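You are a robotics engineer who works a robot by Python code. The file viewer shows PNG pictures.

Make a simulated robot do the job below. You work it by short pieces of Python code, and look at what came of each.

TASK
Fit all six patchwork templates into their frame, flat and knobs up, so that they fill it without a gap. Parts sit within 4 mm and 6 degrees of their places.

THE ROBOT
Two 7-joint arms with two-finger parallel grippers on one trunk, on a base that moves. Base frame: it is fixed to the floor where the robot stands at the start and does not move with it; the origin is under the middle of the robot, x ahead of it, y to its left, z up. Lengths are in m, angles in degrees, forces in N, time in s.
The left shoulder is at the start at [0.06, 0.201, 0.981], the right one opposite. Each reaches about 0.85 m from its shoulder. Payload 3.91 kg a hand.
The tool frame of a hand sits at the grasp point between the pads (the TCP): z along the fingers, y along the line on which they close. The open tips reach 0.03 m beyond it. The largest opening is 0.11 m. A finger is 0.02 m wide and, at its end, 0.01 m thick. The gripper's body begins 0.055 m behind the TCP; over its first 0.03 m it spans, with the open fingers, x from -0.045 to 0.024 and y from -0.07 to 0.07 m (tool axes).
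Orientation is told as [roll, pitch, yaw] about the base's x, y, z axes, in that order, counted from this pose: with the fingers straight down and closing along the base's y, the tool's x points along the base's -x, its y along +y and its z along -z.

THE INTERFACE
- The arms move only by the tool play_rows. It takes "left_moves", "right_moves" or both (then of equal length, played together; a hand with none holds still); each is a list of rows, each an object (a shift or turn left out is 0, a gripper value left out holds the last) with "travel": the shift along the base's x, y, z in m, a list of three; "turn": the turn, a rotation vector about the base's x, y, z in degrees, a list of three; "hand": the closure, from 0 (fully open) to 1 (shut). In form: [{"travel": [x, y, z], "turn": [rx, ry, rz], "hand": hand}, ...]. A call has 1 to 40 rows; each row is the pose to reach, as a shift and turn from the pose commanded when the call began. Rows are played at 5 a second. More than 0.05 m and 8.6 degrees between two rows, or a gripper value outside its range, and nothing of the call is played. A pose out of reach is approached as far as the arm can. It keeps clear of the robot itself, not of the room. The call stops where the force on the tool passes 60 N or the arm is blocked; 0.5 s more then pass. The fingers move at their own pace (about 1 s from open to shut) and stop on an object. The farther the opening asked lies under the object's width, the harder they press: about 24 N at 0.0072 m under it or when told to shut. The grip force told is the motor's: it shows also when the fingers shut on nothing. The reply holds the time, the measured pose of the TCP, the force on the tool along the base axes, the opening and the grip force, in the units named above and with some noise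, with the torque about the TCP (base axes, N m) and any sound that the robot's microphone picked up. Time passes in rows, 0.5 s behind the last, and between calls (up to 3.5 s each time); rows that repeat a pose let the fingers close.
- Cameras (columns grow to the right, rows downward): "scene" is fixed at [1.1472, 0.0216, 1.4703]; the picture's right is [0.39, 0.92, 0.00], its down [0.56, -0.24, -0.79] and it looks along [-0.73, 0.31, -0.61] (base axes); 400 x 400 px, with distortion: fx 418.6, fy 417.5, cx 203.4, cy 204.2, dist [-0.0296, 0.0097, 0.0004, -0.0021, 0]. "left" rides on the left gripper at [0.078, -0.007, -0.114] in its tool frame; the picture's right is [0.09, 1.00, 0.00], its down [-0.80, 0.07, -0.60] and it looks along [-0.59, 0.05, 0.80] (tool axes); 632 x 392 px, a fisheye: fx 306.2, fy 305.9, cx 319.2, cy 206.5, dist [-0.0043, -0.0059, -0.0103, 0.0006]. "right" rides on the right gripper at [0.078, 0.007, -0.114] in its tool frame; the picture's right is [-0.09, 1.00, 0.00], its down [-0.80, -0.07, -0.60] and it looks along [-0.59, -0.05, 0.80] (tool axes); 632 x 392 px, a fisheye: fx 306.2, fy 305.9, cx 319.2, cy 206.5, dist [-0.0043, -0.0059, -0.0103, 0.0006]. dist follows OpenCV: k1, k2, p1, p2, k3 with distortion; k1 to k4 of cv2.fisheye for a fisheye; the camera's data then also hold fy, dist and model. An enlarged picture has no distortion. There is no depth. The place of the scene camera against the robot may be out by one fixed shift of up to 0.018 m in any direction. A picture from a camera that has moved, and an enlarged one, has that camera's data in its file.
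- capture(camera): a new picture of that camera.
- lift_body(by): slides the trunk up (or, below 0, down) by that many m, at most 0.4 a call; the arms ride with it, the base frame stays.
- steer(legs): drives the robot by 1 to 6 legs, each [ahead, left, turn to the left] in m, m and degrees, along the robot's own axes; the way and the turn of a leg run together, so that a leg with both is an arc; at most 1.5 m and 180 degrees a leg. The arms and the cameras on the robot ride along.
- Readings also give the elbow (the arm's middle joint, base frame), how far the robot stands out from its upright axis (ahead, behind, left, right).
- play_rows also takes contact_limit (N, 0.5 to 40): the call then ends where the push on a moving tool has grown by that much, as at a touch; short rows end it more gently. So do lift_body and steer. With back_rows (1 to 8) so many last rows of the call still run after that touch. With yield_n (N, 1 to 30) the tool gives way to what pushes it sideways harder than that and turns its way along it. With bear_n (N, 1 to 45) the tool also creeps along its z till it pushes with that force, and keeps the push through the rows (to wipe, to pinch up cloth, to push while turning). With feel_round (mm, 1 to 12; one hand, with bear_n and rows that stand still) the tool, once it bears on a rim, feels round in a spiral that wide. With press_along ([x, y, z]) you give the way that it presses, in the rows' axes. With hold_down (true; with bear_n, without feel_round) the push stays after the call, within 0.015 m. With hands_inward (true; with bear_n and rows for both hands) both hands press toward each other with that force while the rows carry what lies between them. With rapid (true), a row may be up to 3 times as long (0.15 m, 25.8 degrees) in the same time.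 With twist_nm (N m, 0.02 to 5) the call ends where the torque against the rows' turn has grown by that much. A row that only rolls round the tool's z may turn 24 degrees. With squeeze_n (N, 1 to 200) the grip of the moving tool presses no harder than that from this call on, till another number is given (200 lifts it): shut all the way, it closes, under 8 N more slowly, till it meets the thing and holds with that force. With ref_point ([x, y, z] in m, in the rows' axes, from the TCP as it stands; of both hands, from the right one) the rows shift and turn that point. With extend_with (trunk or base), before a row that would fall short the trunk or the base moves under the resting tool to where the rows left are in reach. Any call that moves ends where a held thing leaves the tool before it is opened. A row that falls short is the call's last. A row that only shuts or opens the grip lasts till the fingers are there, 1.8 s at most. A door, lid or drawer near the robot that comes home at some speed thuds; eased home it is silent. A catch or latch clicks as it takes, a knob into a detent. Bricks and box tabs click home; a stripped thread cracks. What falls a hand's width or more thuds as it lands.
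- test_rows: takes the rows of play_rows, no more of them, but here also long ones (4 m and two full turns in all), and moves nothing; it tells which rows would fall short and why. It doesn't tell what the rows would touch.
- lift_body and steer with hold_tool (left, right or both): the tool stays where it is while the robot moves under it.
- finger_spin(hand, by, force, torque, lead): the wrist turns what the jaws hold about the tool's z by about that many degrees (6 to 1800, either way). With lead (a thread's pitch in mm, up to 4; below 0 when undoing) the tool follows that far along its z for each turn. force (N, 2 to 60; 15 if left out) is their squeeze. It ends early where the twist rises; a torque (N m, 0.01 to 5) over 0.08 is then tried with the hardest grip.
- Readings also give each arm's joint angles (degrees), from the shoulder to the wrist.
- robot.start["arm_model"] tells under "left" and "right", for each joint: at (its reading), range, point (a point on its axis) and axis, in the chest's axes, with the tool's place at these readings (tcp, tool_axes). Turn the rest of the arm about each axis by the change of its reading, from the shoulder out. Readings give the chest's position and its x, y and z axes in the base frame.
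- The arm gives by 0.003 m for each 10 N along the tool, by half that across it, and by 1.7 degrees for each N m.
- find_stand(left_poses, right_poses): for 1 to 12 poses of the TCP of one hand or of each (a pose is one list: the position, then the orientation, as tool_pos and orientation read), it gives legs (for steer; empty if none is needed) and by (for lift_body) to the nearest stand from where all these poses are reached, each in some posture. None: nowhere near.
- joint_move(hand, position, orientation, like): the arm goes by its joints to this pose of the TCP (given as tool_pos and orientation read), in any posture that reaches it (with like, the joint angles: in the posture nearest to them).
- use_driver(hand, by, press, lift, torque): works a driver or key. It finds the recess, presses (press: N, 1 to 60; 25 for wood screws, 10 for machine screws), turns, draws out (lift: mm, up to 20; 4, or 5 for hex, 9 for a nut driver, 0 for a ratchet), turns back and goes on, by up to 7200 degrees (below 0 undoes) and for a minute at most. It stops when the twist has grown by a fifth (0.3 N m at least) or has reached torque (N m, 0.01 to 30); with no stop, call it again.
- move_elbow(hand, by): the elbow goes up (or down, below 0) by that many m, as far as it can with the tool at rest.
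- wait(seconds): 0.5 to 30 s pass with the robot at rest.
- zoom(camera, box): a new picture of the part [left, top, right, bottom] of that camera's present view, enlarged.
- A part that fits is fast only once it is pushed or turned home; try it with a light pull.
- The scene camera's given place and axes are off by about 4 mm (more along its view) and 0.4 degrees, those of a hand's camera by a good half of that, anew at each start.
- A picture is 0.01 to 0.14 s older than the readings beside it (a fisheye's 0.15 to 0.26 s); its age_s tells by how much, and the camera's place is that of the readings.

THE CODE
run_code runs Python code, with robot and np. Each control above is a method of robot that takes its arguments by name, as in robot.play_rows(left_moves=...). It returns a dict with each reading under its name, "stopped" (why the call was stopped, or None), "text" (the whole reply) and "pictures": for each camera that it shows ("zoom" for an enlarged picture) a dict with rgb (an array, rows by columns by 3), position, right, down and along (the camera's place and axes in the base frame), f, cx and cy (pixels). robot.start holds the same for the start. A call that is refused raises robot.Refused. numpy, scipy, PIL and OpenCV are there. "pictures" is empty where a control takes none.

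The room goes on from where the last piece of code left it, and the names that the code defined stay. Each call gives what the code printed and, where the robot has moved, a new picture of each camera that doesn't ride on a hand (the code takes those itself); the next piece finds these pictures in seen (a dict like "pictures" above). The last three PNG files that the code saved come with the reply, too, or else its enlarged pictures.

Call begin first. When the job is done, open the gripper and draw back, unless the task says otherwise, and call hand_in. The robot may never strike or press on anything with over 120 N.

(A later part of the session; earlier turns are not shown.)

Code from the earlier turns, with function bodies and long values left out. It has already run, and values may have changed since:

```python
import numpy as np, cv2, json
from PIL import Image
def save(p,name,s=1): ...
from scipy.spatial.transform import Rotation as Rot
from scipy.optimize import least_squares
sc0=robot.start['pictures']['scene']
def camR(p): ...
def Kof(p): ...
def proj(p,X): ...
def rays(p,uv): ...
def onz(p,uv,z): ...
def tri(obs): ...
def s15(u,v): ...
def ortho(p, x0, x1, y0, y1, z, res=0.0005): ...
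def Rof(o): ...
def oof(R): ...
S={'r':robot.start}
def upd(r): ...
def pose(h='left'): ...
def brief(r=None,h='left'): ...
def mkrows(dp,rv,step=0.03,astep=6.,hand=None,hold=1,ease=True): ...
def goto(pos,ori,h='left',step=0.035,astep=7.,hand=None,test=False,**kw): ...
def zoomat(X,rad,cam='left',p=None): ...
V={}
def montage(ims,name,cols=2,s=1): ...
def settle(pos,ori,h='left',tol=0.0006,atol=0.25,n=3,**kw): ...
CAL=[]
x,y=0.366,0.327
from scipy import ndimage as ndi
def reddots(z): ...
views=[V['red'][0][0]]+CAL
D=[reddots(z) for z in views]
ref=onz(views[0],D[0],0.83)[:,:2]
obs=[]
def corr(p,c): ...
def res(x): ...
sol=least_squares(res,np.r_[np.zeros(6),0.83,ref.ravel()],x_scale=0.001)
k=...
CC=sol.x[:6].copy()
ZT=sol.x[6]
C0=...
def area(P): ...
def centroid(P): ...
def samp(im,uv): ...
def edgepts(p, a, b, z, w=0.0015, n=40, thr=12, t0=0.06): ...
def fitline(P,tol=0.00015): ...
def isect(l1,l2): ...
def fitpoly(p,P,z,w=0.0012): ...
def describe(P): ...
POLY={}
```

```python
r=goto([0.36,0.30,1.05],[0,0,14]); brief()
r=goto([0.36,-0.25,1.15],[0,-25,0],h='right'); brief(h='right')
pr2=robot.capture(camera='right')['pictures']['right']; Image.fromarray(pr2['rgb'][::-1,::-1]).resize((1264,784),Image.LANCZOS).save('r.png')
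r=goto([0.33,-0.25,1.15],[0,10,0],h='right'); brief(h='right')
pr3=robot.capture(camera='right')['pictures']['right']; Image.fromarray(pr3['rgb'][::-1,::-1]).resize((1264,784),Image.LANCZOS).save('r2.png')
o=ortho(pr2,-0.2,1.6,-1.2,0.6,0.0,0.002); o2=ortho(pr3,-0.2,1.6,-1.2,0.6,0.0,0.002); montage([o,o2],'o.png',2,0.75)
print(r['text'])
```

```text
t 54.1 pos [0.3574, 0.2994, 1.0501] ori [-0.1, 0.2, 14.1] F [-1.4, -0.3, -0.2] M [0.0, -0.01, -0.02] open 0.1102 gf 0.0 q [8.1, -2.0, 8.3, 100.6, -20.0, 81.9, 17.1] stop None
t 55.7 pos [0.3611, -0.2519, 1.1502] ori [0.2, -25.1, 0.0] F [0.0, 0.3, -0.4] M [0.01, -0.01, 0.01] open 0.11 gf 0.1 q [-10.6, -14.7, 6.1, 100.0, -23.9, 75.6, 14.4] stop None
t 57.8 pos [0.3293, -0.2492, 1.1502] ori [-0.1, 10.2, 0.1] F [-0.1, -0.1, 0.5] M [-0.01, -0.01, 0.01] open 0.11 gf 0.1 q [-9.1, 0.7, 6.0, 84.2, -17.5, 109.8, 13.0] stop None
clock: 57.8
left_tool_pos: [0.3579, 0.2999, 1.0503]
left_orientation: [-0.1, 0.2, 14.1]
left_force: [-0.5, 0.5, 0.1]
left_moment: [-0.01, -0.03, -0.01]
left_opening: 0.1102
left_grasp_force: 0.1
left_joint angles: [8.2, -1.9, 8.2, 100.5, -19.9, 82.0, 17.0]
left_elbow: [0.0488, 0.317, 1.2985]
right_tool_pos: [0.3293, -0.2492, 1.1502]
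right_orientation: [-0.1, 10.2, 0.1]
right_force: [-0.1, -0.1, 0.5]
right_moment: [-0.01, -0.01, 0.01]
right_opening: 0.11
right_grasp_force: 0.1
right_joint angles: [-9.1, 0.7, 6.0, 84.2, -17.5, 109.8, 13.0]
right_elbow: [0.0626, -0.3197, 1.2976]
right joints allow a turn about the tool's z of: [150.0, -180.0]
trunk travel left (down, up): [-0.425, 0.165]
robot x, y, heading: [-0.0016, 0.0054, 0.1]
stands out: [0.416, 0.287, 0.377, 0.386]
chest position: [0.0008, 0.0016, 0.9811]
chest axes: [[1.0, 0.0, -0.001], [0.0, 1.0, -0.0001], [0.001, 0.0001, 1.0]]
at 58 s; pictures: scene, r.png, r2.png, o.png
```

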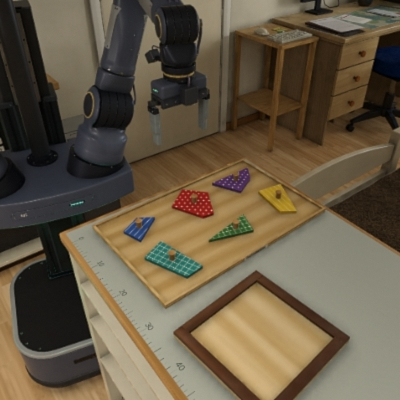

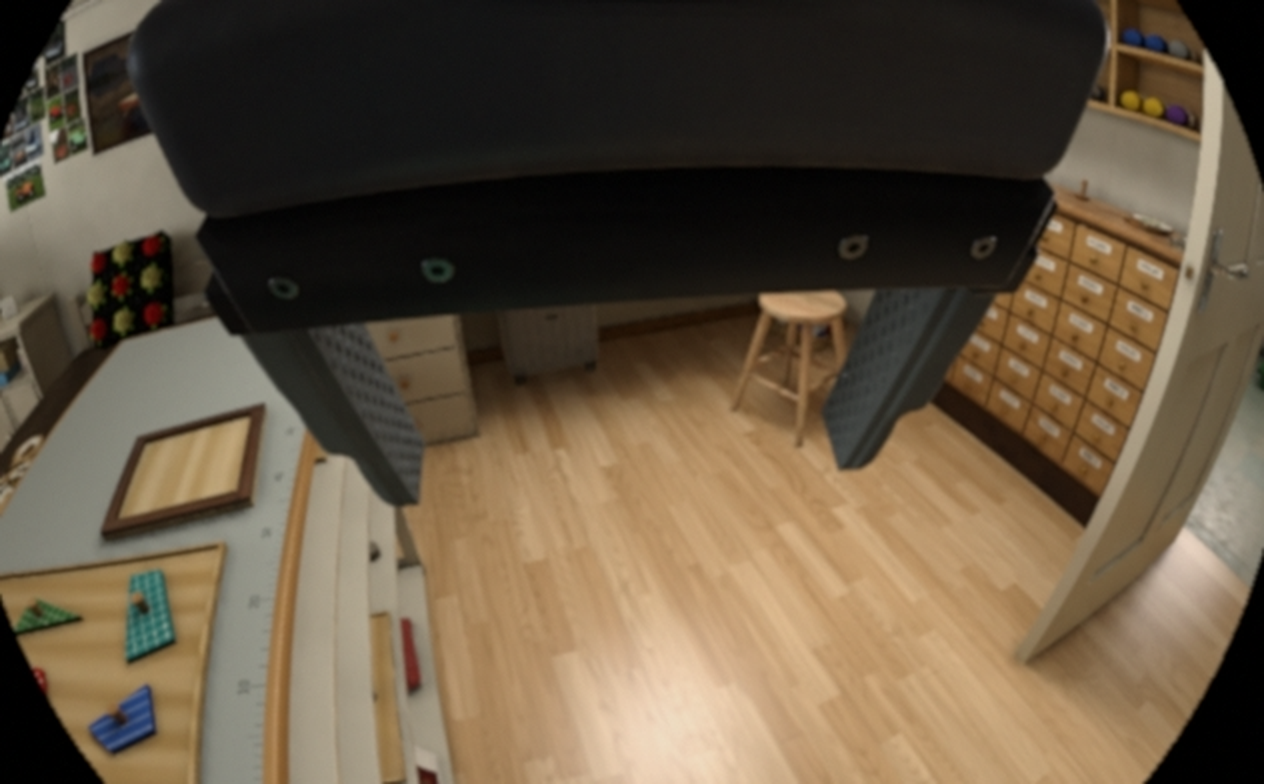

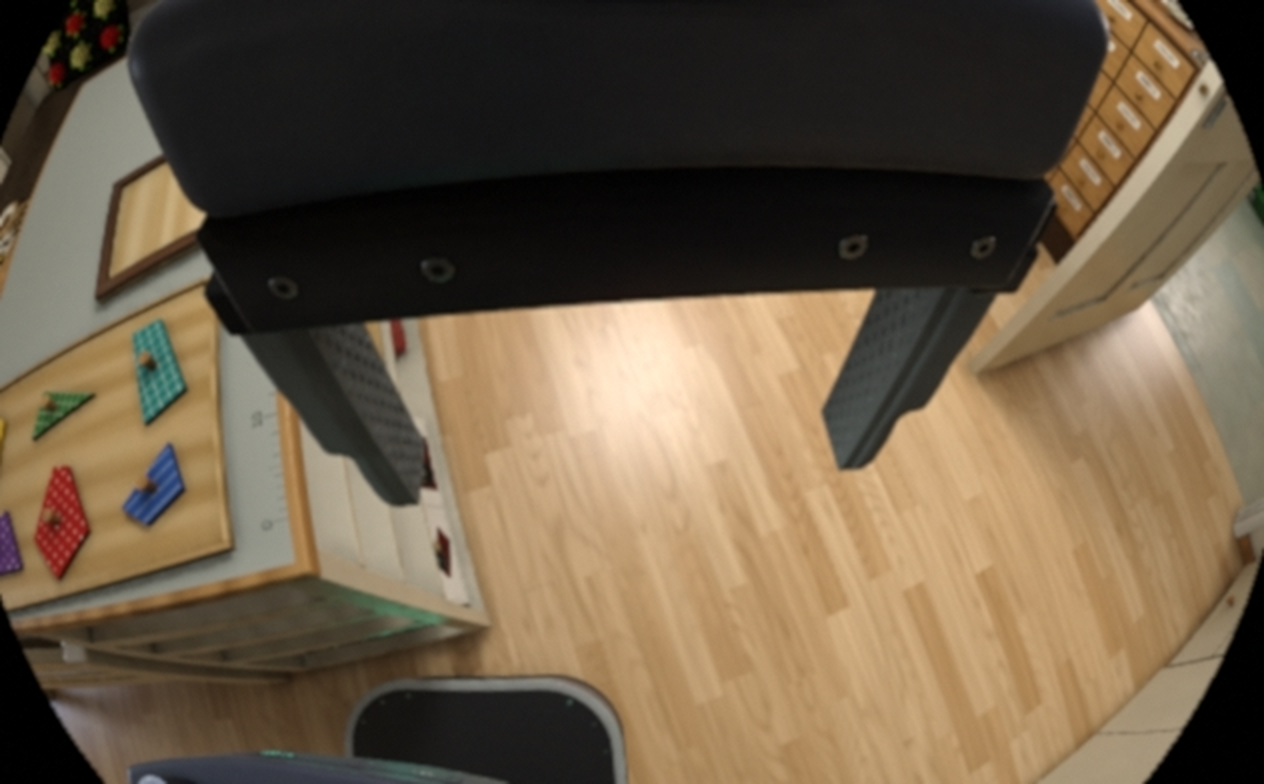

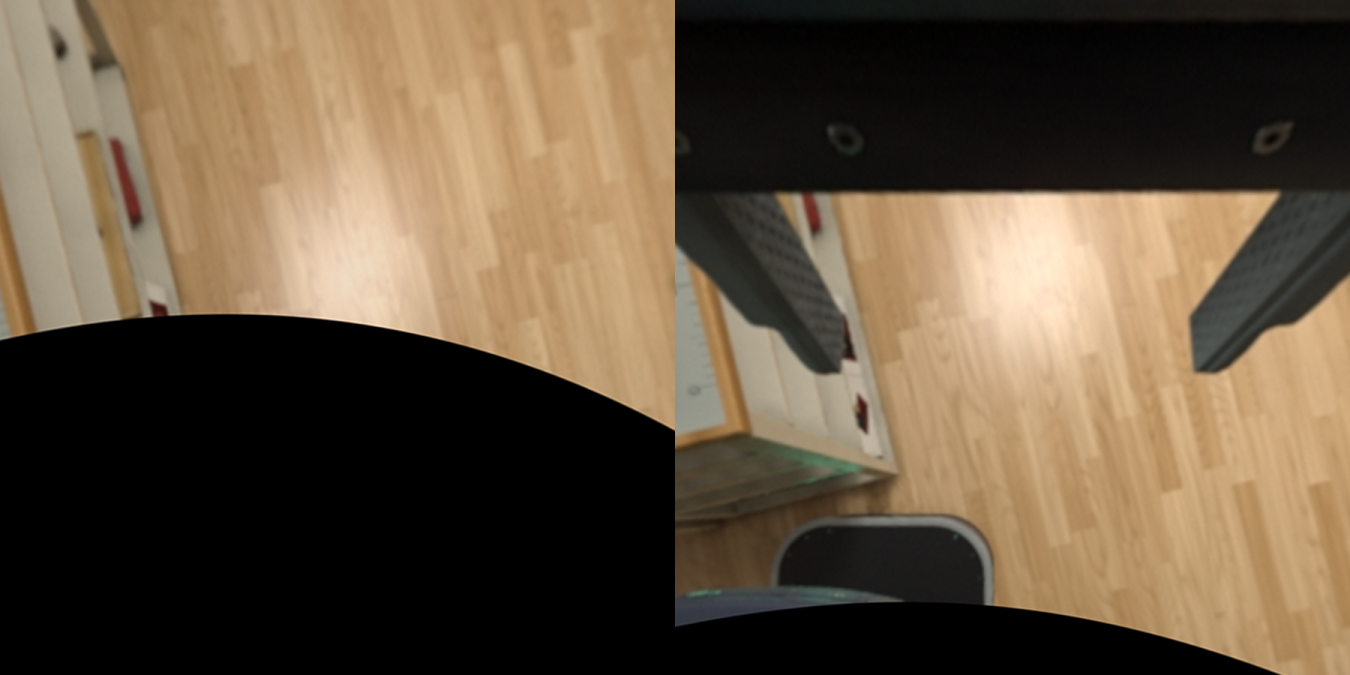

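```python
def f2(u,v): return ((1263-u+.5)/2-.5,(783-v+.5)/2-.5)
print('door',onz(pr3,[f2(975,372),f2(1150,298)],0)); print('wall',onz(pr3,[f2(1258,562),f2(1040,780)],0))
print('table floor',onz(pr3,[f2(489,626),f2(420,320)],0),onz(pr2,[f2(455,775),f2(424,565)],0))
print('table top',onz(pr3,[f2(317,572),f2(297,420)],0.82),onz(pr2,[f2(291,780),f2(317,440)],0.82))
print('scene top',onz(sc0,[(59,234),(186,399)],0.82))
print('base',onz(pr3,[f2(346,760),f2(627,770),f2(480,677)],0.25))
r=goto([0.27,-0.22,1.11],[0,0,0],h='right'); brief(h='right')
print(r['stands out'])
```

```text
door [[ 0.8203 -1.2471  0.    ]
 [ 1.0397 -2.2271  0.    ]]
wall [[-0.0258 -2.4779  0.    ]
 [-0.2708 -1.2185  0.    ]]
table floor [[0.3354 0.0066 0.    ]
 [1.0771 0.1797 0.    ]] [[0.7814 0.115  0.    ]
 [1.4264 0.2761 0.    ]]
table top [[ 0.3354 -0.013   0.82  ]
 [ 0.4683  0.0184  0.82  ]] [[ 0.4004 -0.0027  0.82  ]
 [ 0.8504  0.1145  0.82  ]]
scene top [[ 0.3438 -0.0043  0.82  ]
 [ 0.828   0.1269  0.82  ]]
base [[ 0.0752  0.2286  0.25  ]
 [ 0.0652 -0.2487  0.25  ]
 [ 0.2359 -0.0227  0.25  ]]
t 59.4 pos [0.2699, -0.223, 1.1114] ori [0.0, -0.4, -0.1] F [1.0, -0.2, 0.2] M [0.0, 0.01, 0.01] open 0.11 gf 0.0 q [-12.0, -14.6, 9.7, 105.4, -16.4, 95.9, 20.6] stop None
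[0.406, 0.287, 0.377, 0.402]
at 59 s; pictures: scene
```

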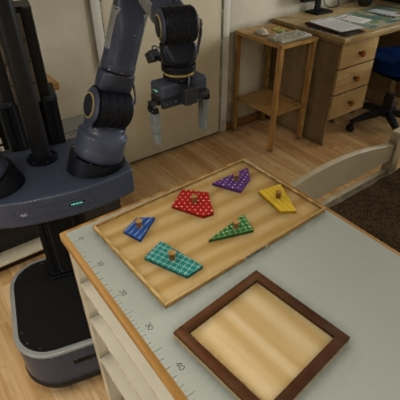

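```python
r=upd(robot.lift_body(by=0.08)); print(r['chest position'])
r=upd(robot.steer(legs=[[0,0,14.2],[0,-0.44,0]])); print(r['text'])
pl2=robot.capture(camera='left')['pictures']['left']; Image.fromarray(pl2['rgb'][::-1,::-1]).resize((1264,784),Image.LANCZOS).save('l.png')
```

```text
[0.0009, 0.0008, 1.0607]
clock: 64.7
left_tool_pos: [0.3784, -0.0373, 1.1301]
left_orientation: [0.2, 0.2, 28.3]
left_force: [0.7, -0.6, 0.3]
left_moment: [-0.02, -0.03, 0.01]
left_opening: 0.1102
left_grasp_force: 0.1
left_joint angles: [9.6, -1.9, 9.7, 100.5, -19.9, 82.0, 17.0]
left_elbow: [0.0726, -0.0974, 1.3774]
right_tool_pos: [0.4216, -0.5636, 1.1909]
right_orientation: [0.1, -0.3, 14.2]
right_force: [1.0, 0.0, 0.7]
right_moment: [0.01, 0.0, -0.01]
right_opening: 0.11
right_grasp_force: 0.1
right_joint angles: [-12.1, -14.6, 9.6, 105.3, -16.4, 95.9, 20.6]
right_elbow: [0.1636, -0.7411, 1.3626]
trunk travel left (down, up): [-0.505, 0.085]
robot x, y, heading: [0.1066, -0.4148, 14.1]
stands out: [0.406, 0.287, 0.377, 0.402]
chest position: [0.1061, -0.4141, 1.062]
chest axes: [[0.969, 0.2472, -0.0007], [-0.2472, 0.969, 0.0001], [0.0007, 0.0001, 1.0]]
at 65 s; pictures: scene, l.png
```

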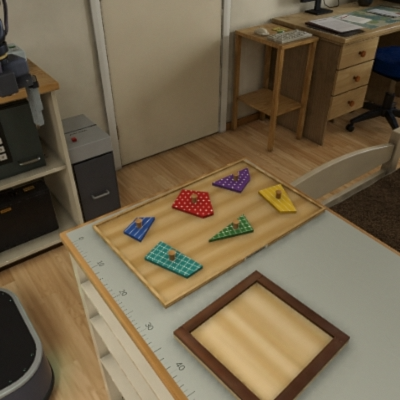

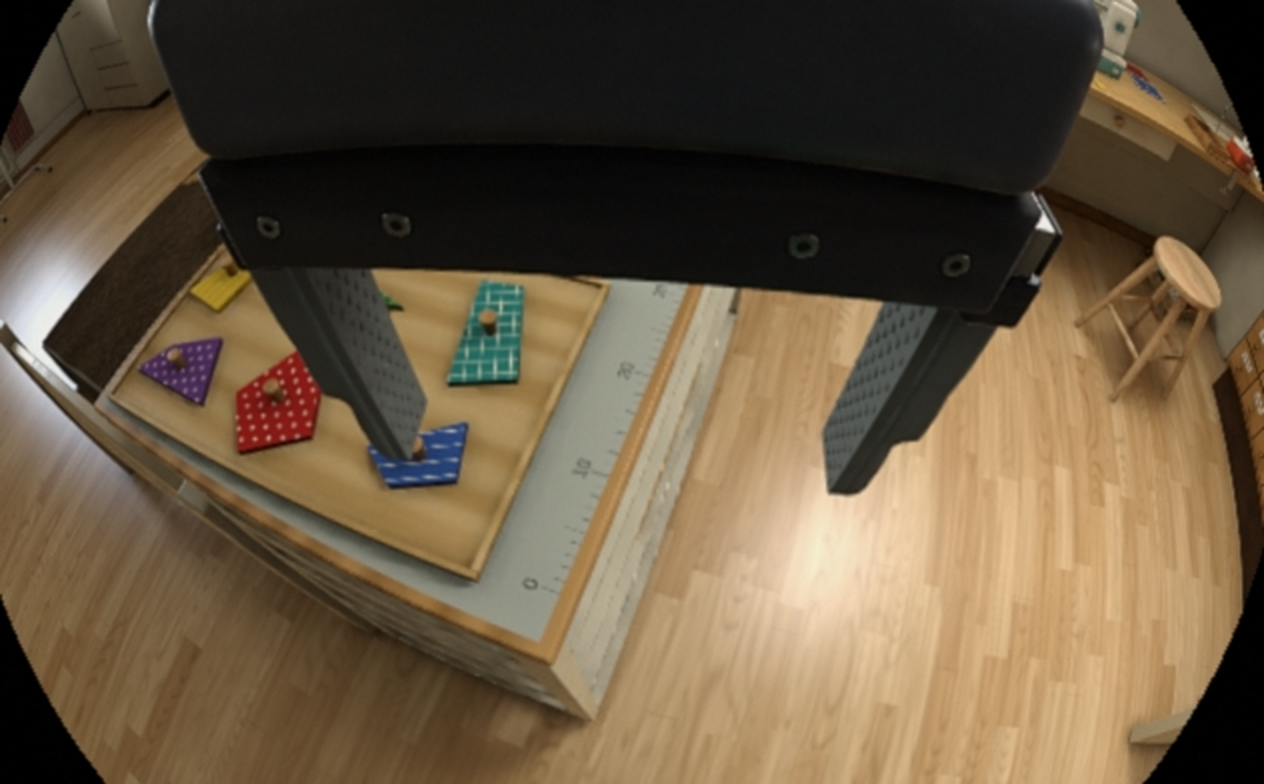

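```python
print(onz(pl2,[f2(1132,740),f2(592,720)],0),onz(pl2,[f2(553,658),f2(700,290)],0.82))
r=upd(robot.steer(legs=[[0.45,0.012,0]])); print(r['text'])
for n in POLY:
    c=centroid(POLY[n]); print(n,robot.find_stand(left_poses=[[c[0],c[1],0.87,0,0,90],[c[0],c[1],0.93,0,0,90]])['text'])
print(robot.find_stand(left_poses=[[0.81,0.36,0.87,0,0,60],[0.85,0.26,0.87,0,0,60]])['text'])
```

```text
[[ 0.8218 -1.2361  0.    ]
 [ 0.3415  0.0119  0.    ]] [[ 0.3438 -0.0022  0.82  ]
 [ 0.6928  0.0829  0.82  ]]
clock: 67.5
left_tool_pos: [0.819, 0.086, 1.1297]
left_orientation: [0.0, 0.1, 28.2]
left_force: [0.0, -0.4, 0.0]
left_moment: [0.01, -0.01, 0.0]
left_opening: 0.1102
left_grasp_force: 0.0
left_joint angles: [9.6, -2.0, 9.7, 100.6, -19.9, 82.0, 17.0]
left_elbow: [0.5133, 0.0239, 1.3787]
right_tool_pos: [0.8618, -0.4394, 1.1911]
right_orientation: [0.1, -0.3, 14.1]
right_force: [-0.2, 0.1, 0.2]
right_moment: [0.02, 0.06, 0.0]
right_opening: 0.11
right_grasp_force: 0.0
right_joint angles: [-12.1, -14.7, 9.7, 105.4, -16.4, 96.0, 20.7]
right_elbow: [0.6034, -0.6186, 1.364]
trunk travel left (down, up): [-0.505, 0.085]
robot x, y, heading: [0.5433, -0.2917, 14.2]
stands out: [0.404, 0.287, 0.377, 0.402]
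chest position: [0.5467, -0.2903, 1.0611]
chest axes: [[0.9693, 0.2458, -0.0002], [-0.2458, 0.9693, 0.0001], [0.0002, 0.0, 1.0]]
red legs: []
by: 0.0
purple legs: [[-0.375, 0.15, 0.0]]
by: 0.0
yellow legs: [[-0.45, 0.45, 0.0]]
by: 0.0
green legs: []
by: 0.0
teal legs: []
by: 0.0
blue legs: []
by: 0.0
legs: []
by: 0.0
at 67 s; pictures: scene
```

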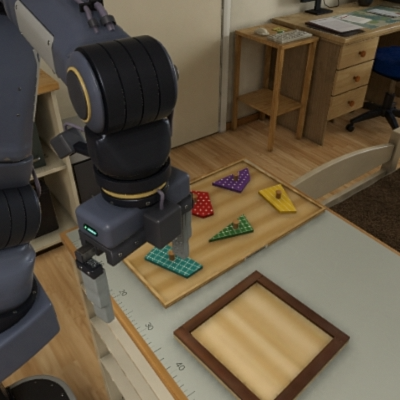

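```python
FV=[]
fc=np.array([0.775,0.29])
for yaw,zz,fw in [(20,1.02,0.03),(65,1.0,0.0),(110,1.02,0.0),(155,1.0,0.0)]:
    c,s=np.cos(np.radians(yaw)),np.sin(np.radians(yaw))
    r=goto([fc[0]+fw*c,fc[1]+fw*s,zz],[0,0,yaw]); upd(robot.wait(seconds=0.5)); brief()
    if r['stopped']: print(r['text']); break
    z,p=zoomat([fc[0],fc[1],0.83],0.15); FV.append((z,p))
montage([z['rgb'] for z,p in FV],'m.png',2)
```

```text
t 70.8 pos [0.8042, 0.3014, 1.0205] ori [0.1, 0.0, 20.3] F [-0.3, 0.6, 0.2] M [0.0, -0.01, -0.05] open 0.1102 gf 0.0 q [30.4, 17.6, -5.8, 84.0, -15.7, 67.2, -25.2] stop None
t 73.4 pos [0.775, 0.29, 0.9989] ori [-0.1, -0.2, 64.6] F [0.0, 1.0, 0.2] M [0.01, -0.03, 0.02] open 0.1102 gf 0.1 q [27.1, 14.7, -13.5, 91.9, -13.5, 61.1, 15.9] stop None
t 76.3 pos [0.7745, 0.2882, 1.0207] ori [-0.1, 0.3, 110.1] F [0.0, 0.2, 0.3] M [0.01, 0.0, 0.0] open 0.1102 gf 0.0 q [21.2, 13.7, -19.7, 89.8, -11.4, 64.7, 59.6] stop None
t 78.9 pos [0.7749, 0.2897, 0.9996] ori [0.2, -0.3, 154.9] F [-0.7, -0.2, 0.4] M [0.01, 0.0, 0.0] open 0.1102 gf 0.0 q [16.6, 16.2, -26.8, 91.3, -9.0, 61.1, 102.6] stop None
at 79 s; pictures: scene, m.png
```

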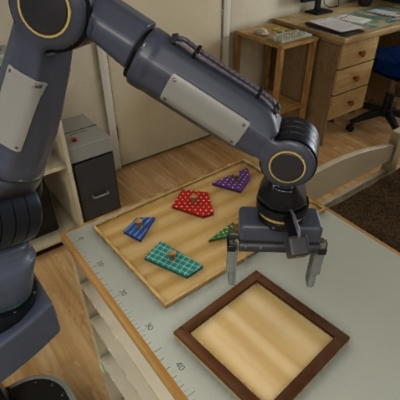

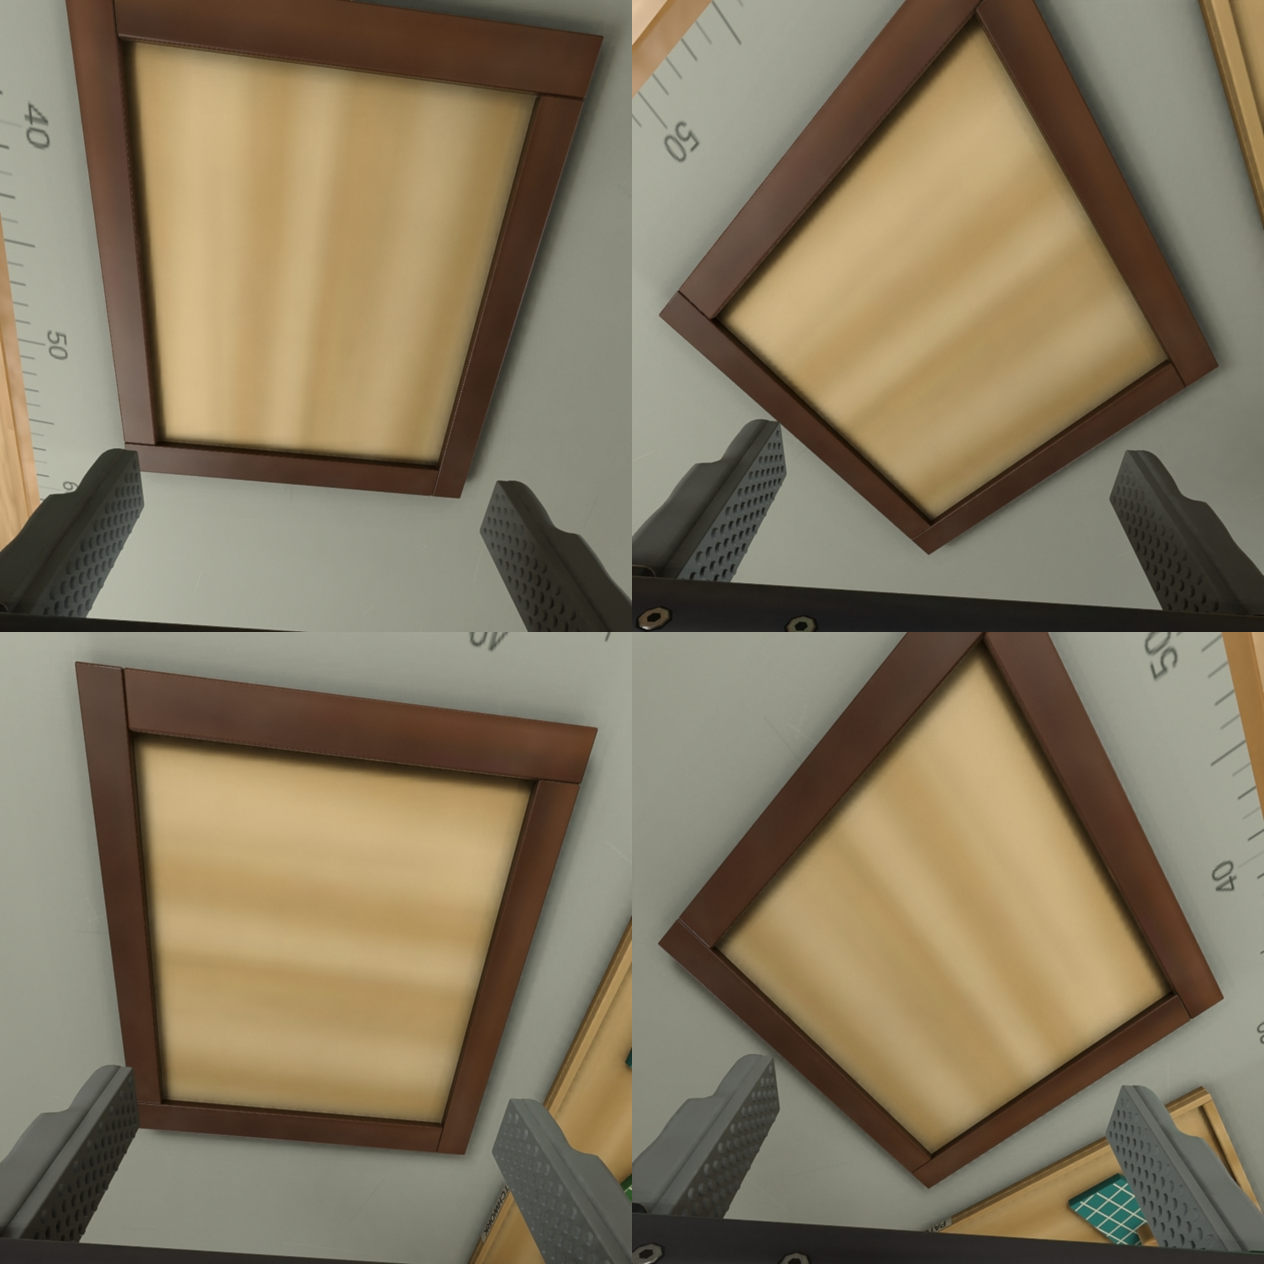

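```python
F=[corr(z,CC) for z,p in FV]
outer={'A':[(0,(603,37)),(1,(586,366)),(2,(464,522)),(3,(297,556))],'B':[(0,(460,497)),(1,(297,554)),(3,(27,311))],'C':[(1,(27,314)),(2,(76,30))],'D':[(2,(597,97)),(3,(591,366))]}
inner={'A':[(0,(539,95)),(1,(539,361)),(2,(443,493)),(3,(299,527))],'B':[(0,(439,467)),(1,(299,524)),(2,(160,471)),(3,(80,316))],'C':[(0,(157,443)),(1,(81,319)),(2,(129,98))],'D':[(0,(118,38)),(1,(345,15)),(2,(537,149)),(3,(545,361))]}
for nm,dd in (('outer',outer),('inner',inner)):
    Q=[]
    for k in 'DCBA':
        X,e=tri([(F[i],uv) for i,uv in dd[k]]); print(nm,k,X,np.abs(e).max()); Q.append(X[:2])
    print(describe(np.array(Q)))
def orth2(p,c,ang,half,z,res):
    # top view about c, picture right = ang direction, up = ang+90
    s=np.arange(-half,half,res); A,B=np.meshgrid(s,-s)
    ca,sa=np.cos(ang),np.sin(ang)
    uv=proj(p,np.c_[(c[0]+A*ca-B*sa).ravel(),(c[1]+A*sa+B*ca).ravel(),np.full(A.size,z)])
    return cv2.remap(p['rgb'],uv[:,0].reshape(A.shape).astype('f4'),uv[:,1].reshape(A.shape).astype('f4'),cv2.INTER_CUBIC)
montage([orth2(p,[0.777,0.29],np.radians(20),0.125,0.838,0.0004) for p in F],'m.png',2)
```

```text
outer D [0.7082 0.1456 0.8355] 1.3
outer C [0.9183 0.2207 0.8365] 2.5
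outer B [0.8432 0.4289 0.839 ] 1.0
outer A [0.6373 0.3531 0.8427] 1.2
(array([223.1, 221.3, 219.4, 219.3]), array([89.2, 89.8, 89.6, 91.3]))
inner D [0.722  0.1727 0.8409] 5.8
inner C [0.8934 0.2327 0.836 ] 2.6
inner B [0.832  0.4048 0.8368] 2.0
inner A [0.6618 0.3415 0.8417] 1.9
(array([181.5, 182.7, 181.6, 179.2]), array([90.3, 89.7, 89.2, 90.8]))
at 79 s; pictures: m.png
```

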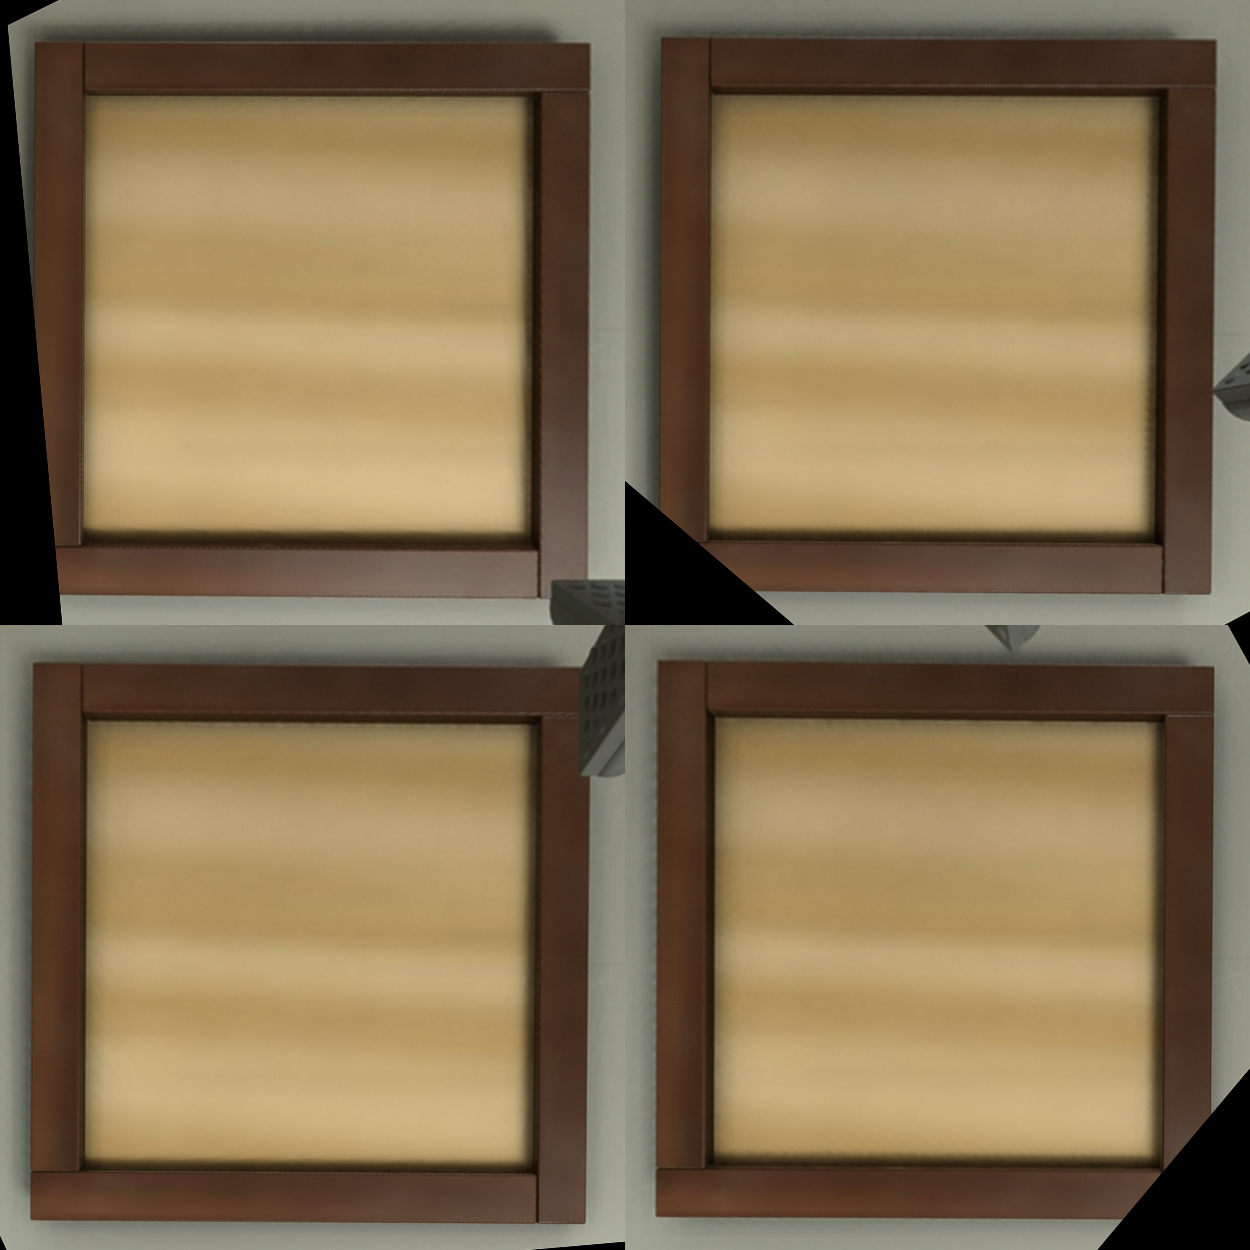

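```python
def rot2(a): return np.array([[np.cos(a),-np.sin(a)],[np.sin(a),np.cos(a)]])
names=['teal','yellow','purple','green','blue','red']
SH={n:POLY[n]-centroid(POLY[n]) for n in names}
def place(n,q): return SH[n]@rot2(q[2]).T+q[:2]
def edge(P,i): return P[i],P[(i+1)%len(P)]
def eang(P,i): a,b=edge(P,i); return np.arctan2(*(b-a)[::-1])
# walls: 0 bottom(+x dir),1 right,2 top,3 left
walls={'teal':[(3,0),(2,3)],'yellow':[(2,0),(3,1)],'purple':[(3,1),(0,2)],'green':[(2,2),(0,3)],'blue':[(2,3)]}
h=0.09; Q0={}
for n,(vi,cn) in {'teal':(3,(-h,-h)),'yellow':(3,(h,-h)),'purple':(0,(h,h)),'green':(0,(-h,h))}.items():
    e,w=walls[n][0]; a=w*np.pi/2-eang(SH[n],e); Q0[n]=np.r_[np.array(cn)-rot2(a)@SH[n][vi],a]
a=3*np.pi/2-eang(SH['blue'],2); Q0['blue']=np.r_[np.array([-h,0.028])-rot2(a)@SH['blue'][2],a]
def draw(polys,name,half=0.1,res=0.00025,extra=None):
    N=int(2*half/res); im=np.full((N,N,3),255,np.uint8)
    col={'teal':(0,150,150),'yellow':(200,170,0),'purple':(120,40,160),'green':(20,130,20),'blue':(30,60,200),'red':(200,20,20),'frame':(90,50,20)}
    for n,P in polys.items():
        uv=np.c_[(P[:,0]+half)/res,(half-P[:,1])/res]
        cv2.polylines(im,[np.round(uv*16).astype(np.int32)],True,col.get(n,(0,0,0)),1,cv2.LINE_AA,4)
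        for i in range(len(P)):
            m=(uv[i]+uv[(i+1)%len(P)])/2; m=m+(uv.mean(0)-m)*0.2
            cv2.putText(im,str(i),tuple(int(v) for v in m),0,0.6,col.get(n,(0,0,0)),1)
    Image.fromarray(im).save(name)
best=[]
others={n:place(n,Q0[n]) for n in Q0}
def inside_depth(P,X):
    E=np.roll(P,-1,0)-P; Nn=np.c_[-E[:,1],E[:,0]]/np.linalg.norm(E,axis=1)[:,None]
    return ((X[:,None]-P[None])*Nn[None]).sum(2).min(1)
g=np.stack(np.meshgrid(np.arange(-h,h,0.001),np.arange(-h,h,0.001)),-1).reshape(-1,2)
free=np.all([inside_depth(P,g)<-0.002 for P in others.values()],0)&(np.abs(g).max(1)<0.086); c=g[free].mean(0)
for a in np.radians(np.arange(0,360,1)):
    best.append(((inside_depth(place('red',np.r_[c,a]),g[free])>0).mean(),a))
print(max(best),c); Q0['red']=np.r_[c,max(best)[1]]
draw({n:place(n,Q0[n]) for n in names},'lay.png')
# knobs
KN={}
for n in names:
    p=corr(V[n][0][0],CC); im=p['rgb'].astype(float); c=centroid(POLY[n])
    uv=proj(p,np.r_[c,ZT+0.02])[0]; yy,xx=np.mgrid[:632,:632]
    m=(np.hypot(xx-uv[0],yy-uv[1])<45)&(im[...,0]>120)&(im[...,1]/im[...,0].clip(1)>0.6)&(im[...,1]/im[...,0].clip(1)<0.76)&(im[...,2]>45)
    m=ndi.binary_opening(m,iterations=3); lab,k=ndi.label(m); m=lab==np.argmax(np.bincount(lab.ravel())[1:])+1
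    X=onz(p,np.c_[xx[m],yy[m]],ZT+0.02)[:,:2]; mid=(X.max(0)+X.min(0))/2
    KN[n]=mid-c; print(n,(mid-c)*1000,(X.max(0)-X.min(0))*1000)
ob=[]
for z in views:
    p=corr(z,CC); im=p['rgb'].astype(float); uv=proj(p,np.r_[centroid(POLY['red']),ZT+0.02])[0]; yy,xx=np.mgrid[:im.shape[0],:im.shape[1]]
    m=(np.hypot(xx-uv[0],yy-uv[1])<55)&(im[...,0]>115)&(im[...,1]/im[...,0].clip(1)>0.6)&(im[...,1]/im[...,0].clip(1)<0.76)
    m=ndi.binary_opening(m,iterations=3)
    if m.sum()>500: ob.append((p,(xx[m].mean(),yy[m].mean())))
print(tri(ob),centroid(POLY['red']))
```

```text
(np.float64(0.9988159452703592), np.float64(1.9896753472735358)) [-0.0026  0.0066]
teal [-1.3679 -2.7595] [12.0478 10.1594]
yellow [-0.0892  3.6176] [12.9855  6.1721]
purple [-0.8507  3.349 ] [10.1879  6.0564]
green [-1.0734 -1.9156] [11.4508 13.9389]
blue [-1.5235 -1.7715] [10.5241 11.7204]
red [ 2.5339 -1.055 ] [ 9.1786 14.0135]
(array([0.368 , 0.3259, 0.8547]), [array([ 3. , -4.5]), array([-1.4,  0.3]), array([0.7, 4.7]), array([-2. ,  4.2]), array([-0.9, -3.5]), array([-0.5,  1.8]), array([0.4, 1.4]), array([0.3, 3.5]), array([0.5, 1.7]), array([0.8, 4.9]), array([-5.6, -3.8])]) [0.3676 0.3257]
at 79 s; pictures: lay.png
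```

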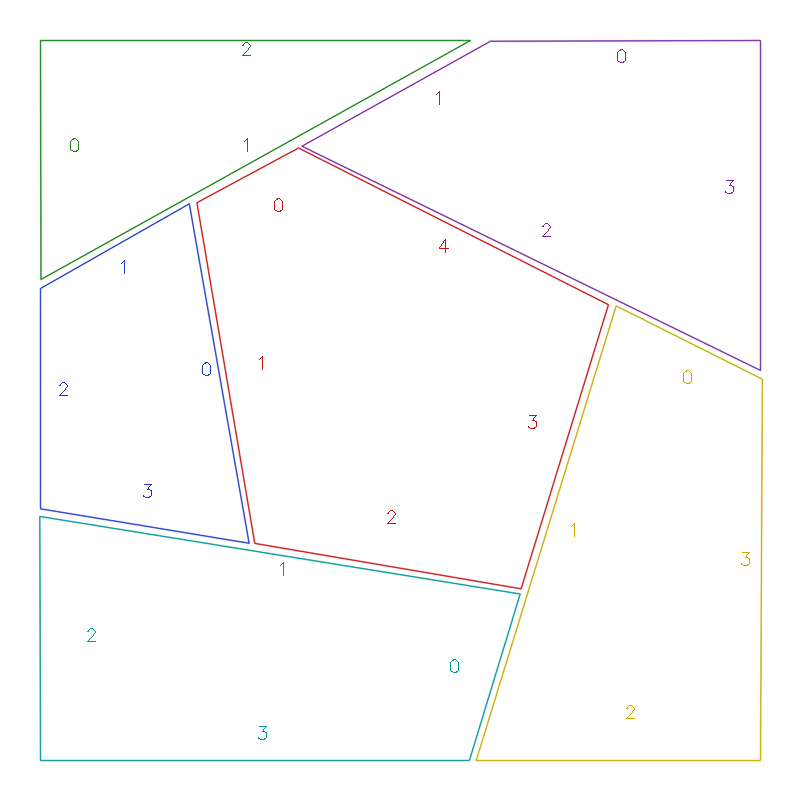

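```python
pairs=[('green',1,'blue',1),('green',1,'red',0),('green',1,'purple',1),('purple',2,'red',4),('purple',2,'yellow',0),('yellow',1,'red',3),('yellow',1,'teal',0),('teal',1,'red',2),('teal',1,'blue',3),('blue',0,'red',1)]
def outd(P,i,X):
    a,b=edge(P,i); d=(b-a)/np.linalg.norm(b-a); return (np.array(X)-a)@np.array([d[1],-d[0]])
def sq(h): return np.array([[-h,-h],[h,-h],[h,h],[-h,h]])
def lres(x):
    Ps={n:place(n,x[3*i:3*i+3]) for i,n in enumerate(names)}; r=[]
    for a,i,b,j in pairs: r+=list(outd(Ps[a],i,edge(Ps[b],j))-x[18])
    for n in walls:
        for e,w in walls[n]: r+=list(outd(sq(0.0900),w,edge(Ps[n],e)))
    return np.array(r)*1000
s=least_squares(lres,np.r_[np.concatenate([Q0[n] for n in names]),0.002])
LAY={n:s.x[3*i:3*i+3] for i,n in enumerate(names)}; print('gap',s.x[18],'max',np.abs(s.fun).max())
for n in names: print(n,LAY[n][:2],np.degrees(LAY[n][2]))
ims=[]
for n in names:
    p=corr(V[n][0][0],CC); im=orth2(p,centroid(POLY[n]),0,0.015,ZT+0.018,0.0001).copy()
    cv2.circle(im,(150,150),70,(255,255,255),1); ims.append(im)
montage(ims,'m.png',3)
for n in ['yellow','purple']:
    c=centroid(POLY[n])
    for zz in (0.872,0.93):
        p,R=pose(); rv=Rot.from_matrix(Rof([0,0,100])@R.T).as_rotvec(degrees=True)
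        print(n,zz,robot.test_rows(left_moves=mkrows(np.r_[c,zz]-p,rv,0.04,8,hold=0))['text'])
```

```text
gap 0.001741380067416041 max 0.3233288779154603
teal [-0.0365 -0.0635] -36.6097693993248
yellow [ 0.0613 -0.0425] 85.17919986184717
purple [0.0483 0.0583] 49.26515736975983
green [-0.054   0.0699] 94.3003408586349
blue [-0.0659  0.0022] 319.3580086221947
red [-0.0027  0.0068] 114.36941902002151
yellow 0.872 every row is in reach
yellow 0.93 every row is in reach
purple 0.872 every row is in reach
purple 0.93 every row is in reach
at 79 s; pictures: scene, m.png
```

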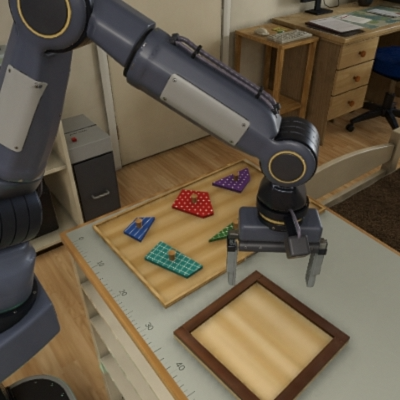

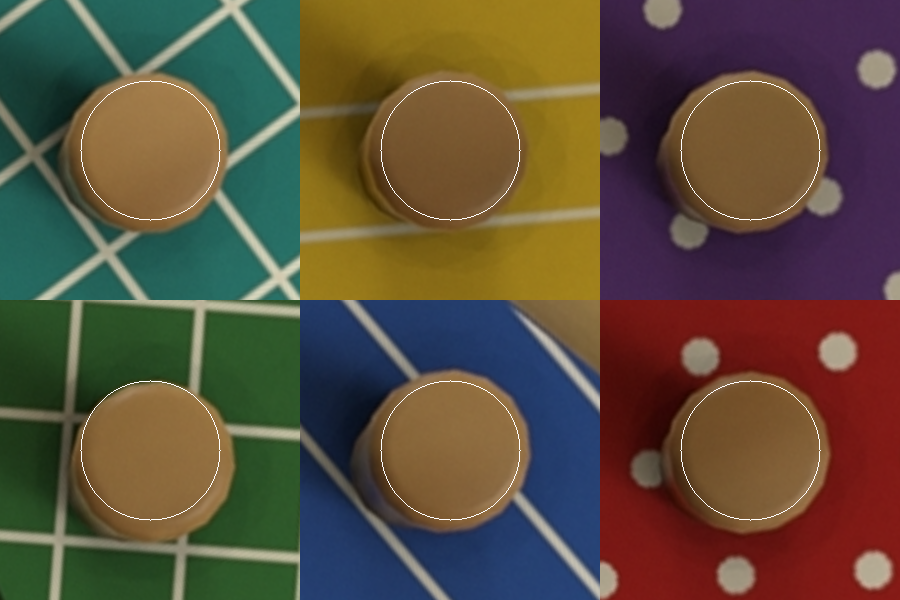

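```python
r=goto([0.777,0.29,0.90],[0,0,100],hand=0.72); brief()
r=settle([0.777,0.29,0.875],[0,0,100]); brief()
def down(dz,lim=3,step=0.002,h='left',**kw):
    n=int(np.ceil(abs(dz)/step)); rows=[{'travel':[0,0,-dz*(i+1)/n]} for i in range(n)]
    return upd(robot.play_rows(**{h+'_moves':rows},contact_limit=lim,**kw))
r=down(0.022,3,0.001); print(r['text'])
r=upd(robot.wait(seconds=1)); brief()
p=robot.capture(camera='left')['pictures']['left']; save(p,'l.png',1.5)
r=goto(pose()[0]+[0,0,0.06],[0,0,100]); brief()
```

```text
t 81.5 pos [0.7772, 0.2899, 0.9002] ori [-0.1, 0.3, 100.0] F [0.2, -0.2, -0.4] M [-0.02, 0.06, -0.01] open 0.0312 gf 0.1 q [30.6, 25.2, -14.5, 96.2, -11.4, 46.0, 49.7] stop None
t 83.0 pos [0.7751, 0.2905, 0.8752] ori [-0.3, -0.2, 100.0] F [-0.1, 0.1, -0.8] M [-0.02, 0.05, -0.02] open 0.0312 gf 0.0 q [31.6, 28.1, -14.8, 97.4, -11.1, 41.4, 49.5] stop None
clock: 87.0
left_tool_pos: [0.7757, 0.2888, 0.8612]
left_orientation: [-0.2, -0.1, 100.0]
left_force: [-0.6, 1.1, 0.4]
left_moment: [0.0, 0.03, 0.01]
left_opening: 0.0312
left_grasp_force: 0.0
left_joint angles: [32.0, 30.0, -14.8, 97.5, -10.9, 39.5, 49.4]
left_elbow: [0.648, 0.1301, 1.3051]
right_tool_pos: [0.8618, -0.4391, 1.1911]
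right_orientation: [0.1, -0.3, 14.1]
right_force: [0.7, 0.3, -0.2]
right_moment: [-0.03, -0.05, -0.03]
right_opening: 0.11
right_grasp_force: 0.0
right_joint angles: [-12.1, -14.6, 9.6, 105.4, -16.4, 95.9, 20.6]
right_elbow: [0.6063, -0.6184, 1.3619]
left joints allow a turn about the tool's z of: [250.0, -180.0]
trunk travel left (down, up): [-0.505, 0.085]
robot x, y, heading: [0.5432, -0.2917, 14.2]
stands out: [0.423, 0.287, 0.561, 0.401]
chest position: [0.5467, -0.2906, 1.06]
chest axes: [[0.9693, 0.2457, -0.001], [-0.2457, 0.9693, -0.0006], [0.0008, 0.0008, 1.0]]
stopped in row 18 (left hand): the force on the tool changed by as much as was asked; the commanded pose now lies on the row's line, as far along as the tool got
t 88.0 pos [0.7756, 0.2889, 0.8614] ori [-0.2, -0.2, 100.0] F [0.7, 0.4, -0.2] M [0.0, 0.03, 0.05] open 0.0312 gf 0.1 q [32.0, 29.9, -14.8, 97.5, -10.8, 39.5, 49.4] stop None
t 89.1 pos [0.7763, 0.2885, 0.9196] ori [0.1, 0.3, 100.1] F [-0.8, 0.0, -0.1] M [0.01, 0.03, 0.0] open 0.0312 gf 0.1 q [29.0, 23.0, -15.4, 96.0, -11.4, 48.9, 50.0] stop None
at 89 s; pictures: scene, l.png
```

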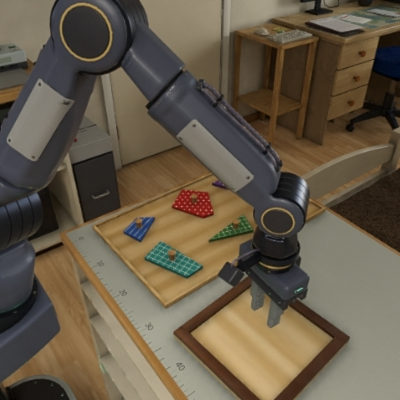

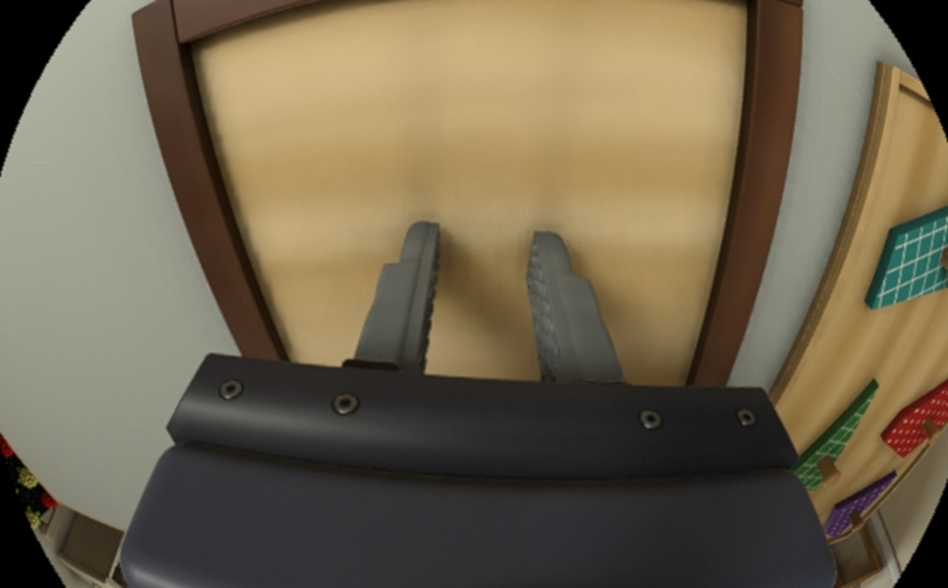

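```python
def step(dp=(0,0,0),rv=(0,0,0),n=2,hold=1,hand=None,**kw):
    rows=[{'travel':[float(v)*min(1,(i+1)/n) for v in dp],'turn':[float(v)*min(1,(i+1)/n) for v in rv]} for i in range(n+hold)]
    if hand is not None:
        for w in rows: w['hand']=hand
    return upd(robot.play_rows(left_moves=rows,**kw))
p0=pose()[0]; cum=np.zeros(3)
for d in [(0,0,0),(1,0,0),(1,0,0),(1,0,0),(-1,0,0),(-1,0,0),(-1,0,0),(0,1,0),(0,1,0),(0,-1,0),(0,-1,0),(0,0,-3),(0,0,-3),(0,0,-3),(0.5,0,0),(0,0.5,0),(0,0,3)]:
    r=step(np.array(d)/1000); cum+=d
    print(d,'cum',cum,'meas',np.round((pose()[0]-p0)*1000,1),r['left_orientation'],r['chest position'])
```

```text
(0, 0, 0) cum [0. 0. 0.] meas [ 0.3 -0.3  0.4] [0.1, 0.3, 100.1] [0.5466, -0.2906, 1.06]
(1, 0, 0) cum [1. 0. 0.] meas [0.7 0.1 1. ] [0.1, 0.3, 100.1] [0.5466, -0.2906, 1.06]
(1, 0, 0) cum [2. 0. 0.] meas [ 1.2  1.7 -0.2] [0.1, 0.3, 100.1] [0.5466, -0.2906, 1.06]
(1, 0, 0) cum [3. 0. 0.] meas [4.1 0.8 1.3] [0.1, 0.3, 100.1] [0.5467, -0.2906, 1.06]
(-1, 0, 0) cum [2. 0. 0.] meas [2.6 0.9 0. ] [0.1, 0.3, 100.1] [0.5466, -0.2906, 1.06]
(-1, 0, 0) cum [1. 0. 0.] meas [ 1.3  2.2 -0.3] [0.1, 0.3, 100.1] [0.5466, -0.2906, 1.06]
(-1, 0, 0) cum [0. 0. 0.] meas [0.  1.7 0.2] [0.1, 0.3, 100.1] [0.5466, -0.2906, 1.06]
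(0, 1, 0) cum [0. 1. 0.] meas [0.5 2.7 0.8] [0.1, 0.3, 100.1] [0.5466, -0.2906, 1.06]
(0, 1, 0) cum [0. 2. 0.] meas [-0.6  3.  -1.2] [0.1, 0.3, 100.1] [0.5466, -0.2906, 1.06]
(0, -1, 0) cum [0. 1. 0.] meas [-0.4  2.7 -1. ] [0.1, 0.3, 100.1] [0.5466, -0.2906, 1.06]
(0, -1, 0) cum [0. 0. 0.] meas [-0.8  1.3  0.3] [0.1, 0.3, 100.1] [0.5466, -0.2906, 1.06]
(0, 0, -3) cum [ 0.  0. -3.] meas [-1.   1.1 -2.7] [0.1, 0.3, 100.1] [0.5467, -0.2905, 1.06]
(0, 0, -3) cum [ 0.  0. -6.] meas [-0.4  1.1 -4.4] [0.1, 0.3, 100.1] [0.5467, -0.2906, 1.06]
(0, 0, -3) cum [ 0.  0. -9.] meas [ 0.1  0.7 -8.1] [0.1, 0.3, 100.1] [0.5466, -0.2906, 1.06]
(0.5, 0, 0) cum [ 0.5  0.  -9. ] meas [ 0.1  0.7 -8. ] [0.1, 0.3, 100.1] [0.5466, -0.2906, 1.06]
(0, 0.5, 0) cum [ 0.5  0.5 -9. ] meas [ 0.3  1.4 -8.3] [0.1, 0.3, 100.1] [0.5466, -0.2906, 1.06]
(0, 0, 3) cum [ 0.5  0.5 -6. ] meas [-0.3  1.6 -5.2] [0.1, 0.3, 100.1] [0.5466, -0.2906, 1.06]
at 102 s; pictures: scene
```

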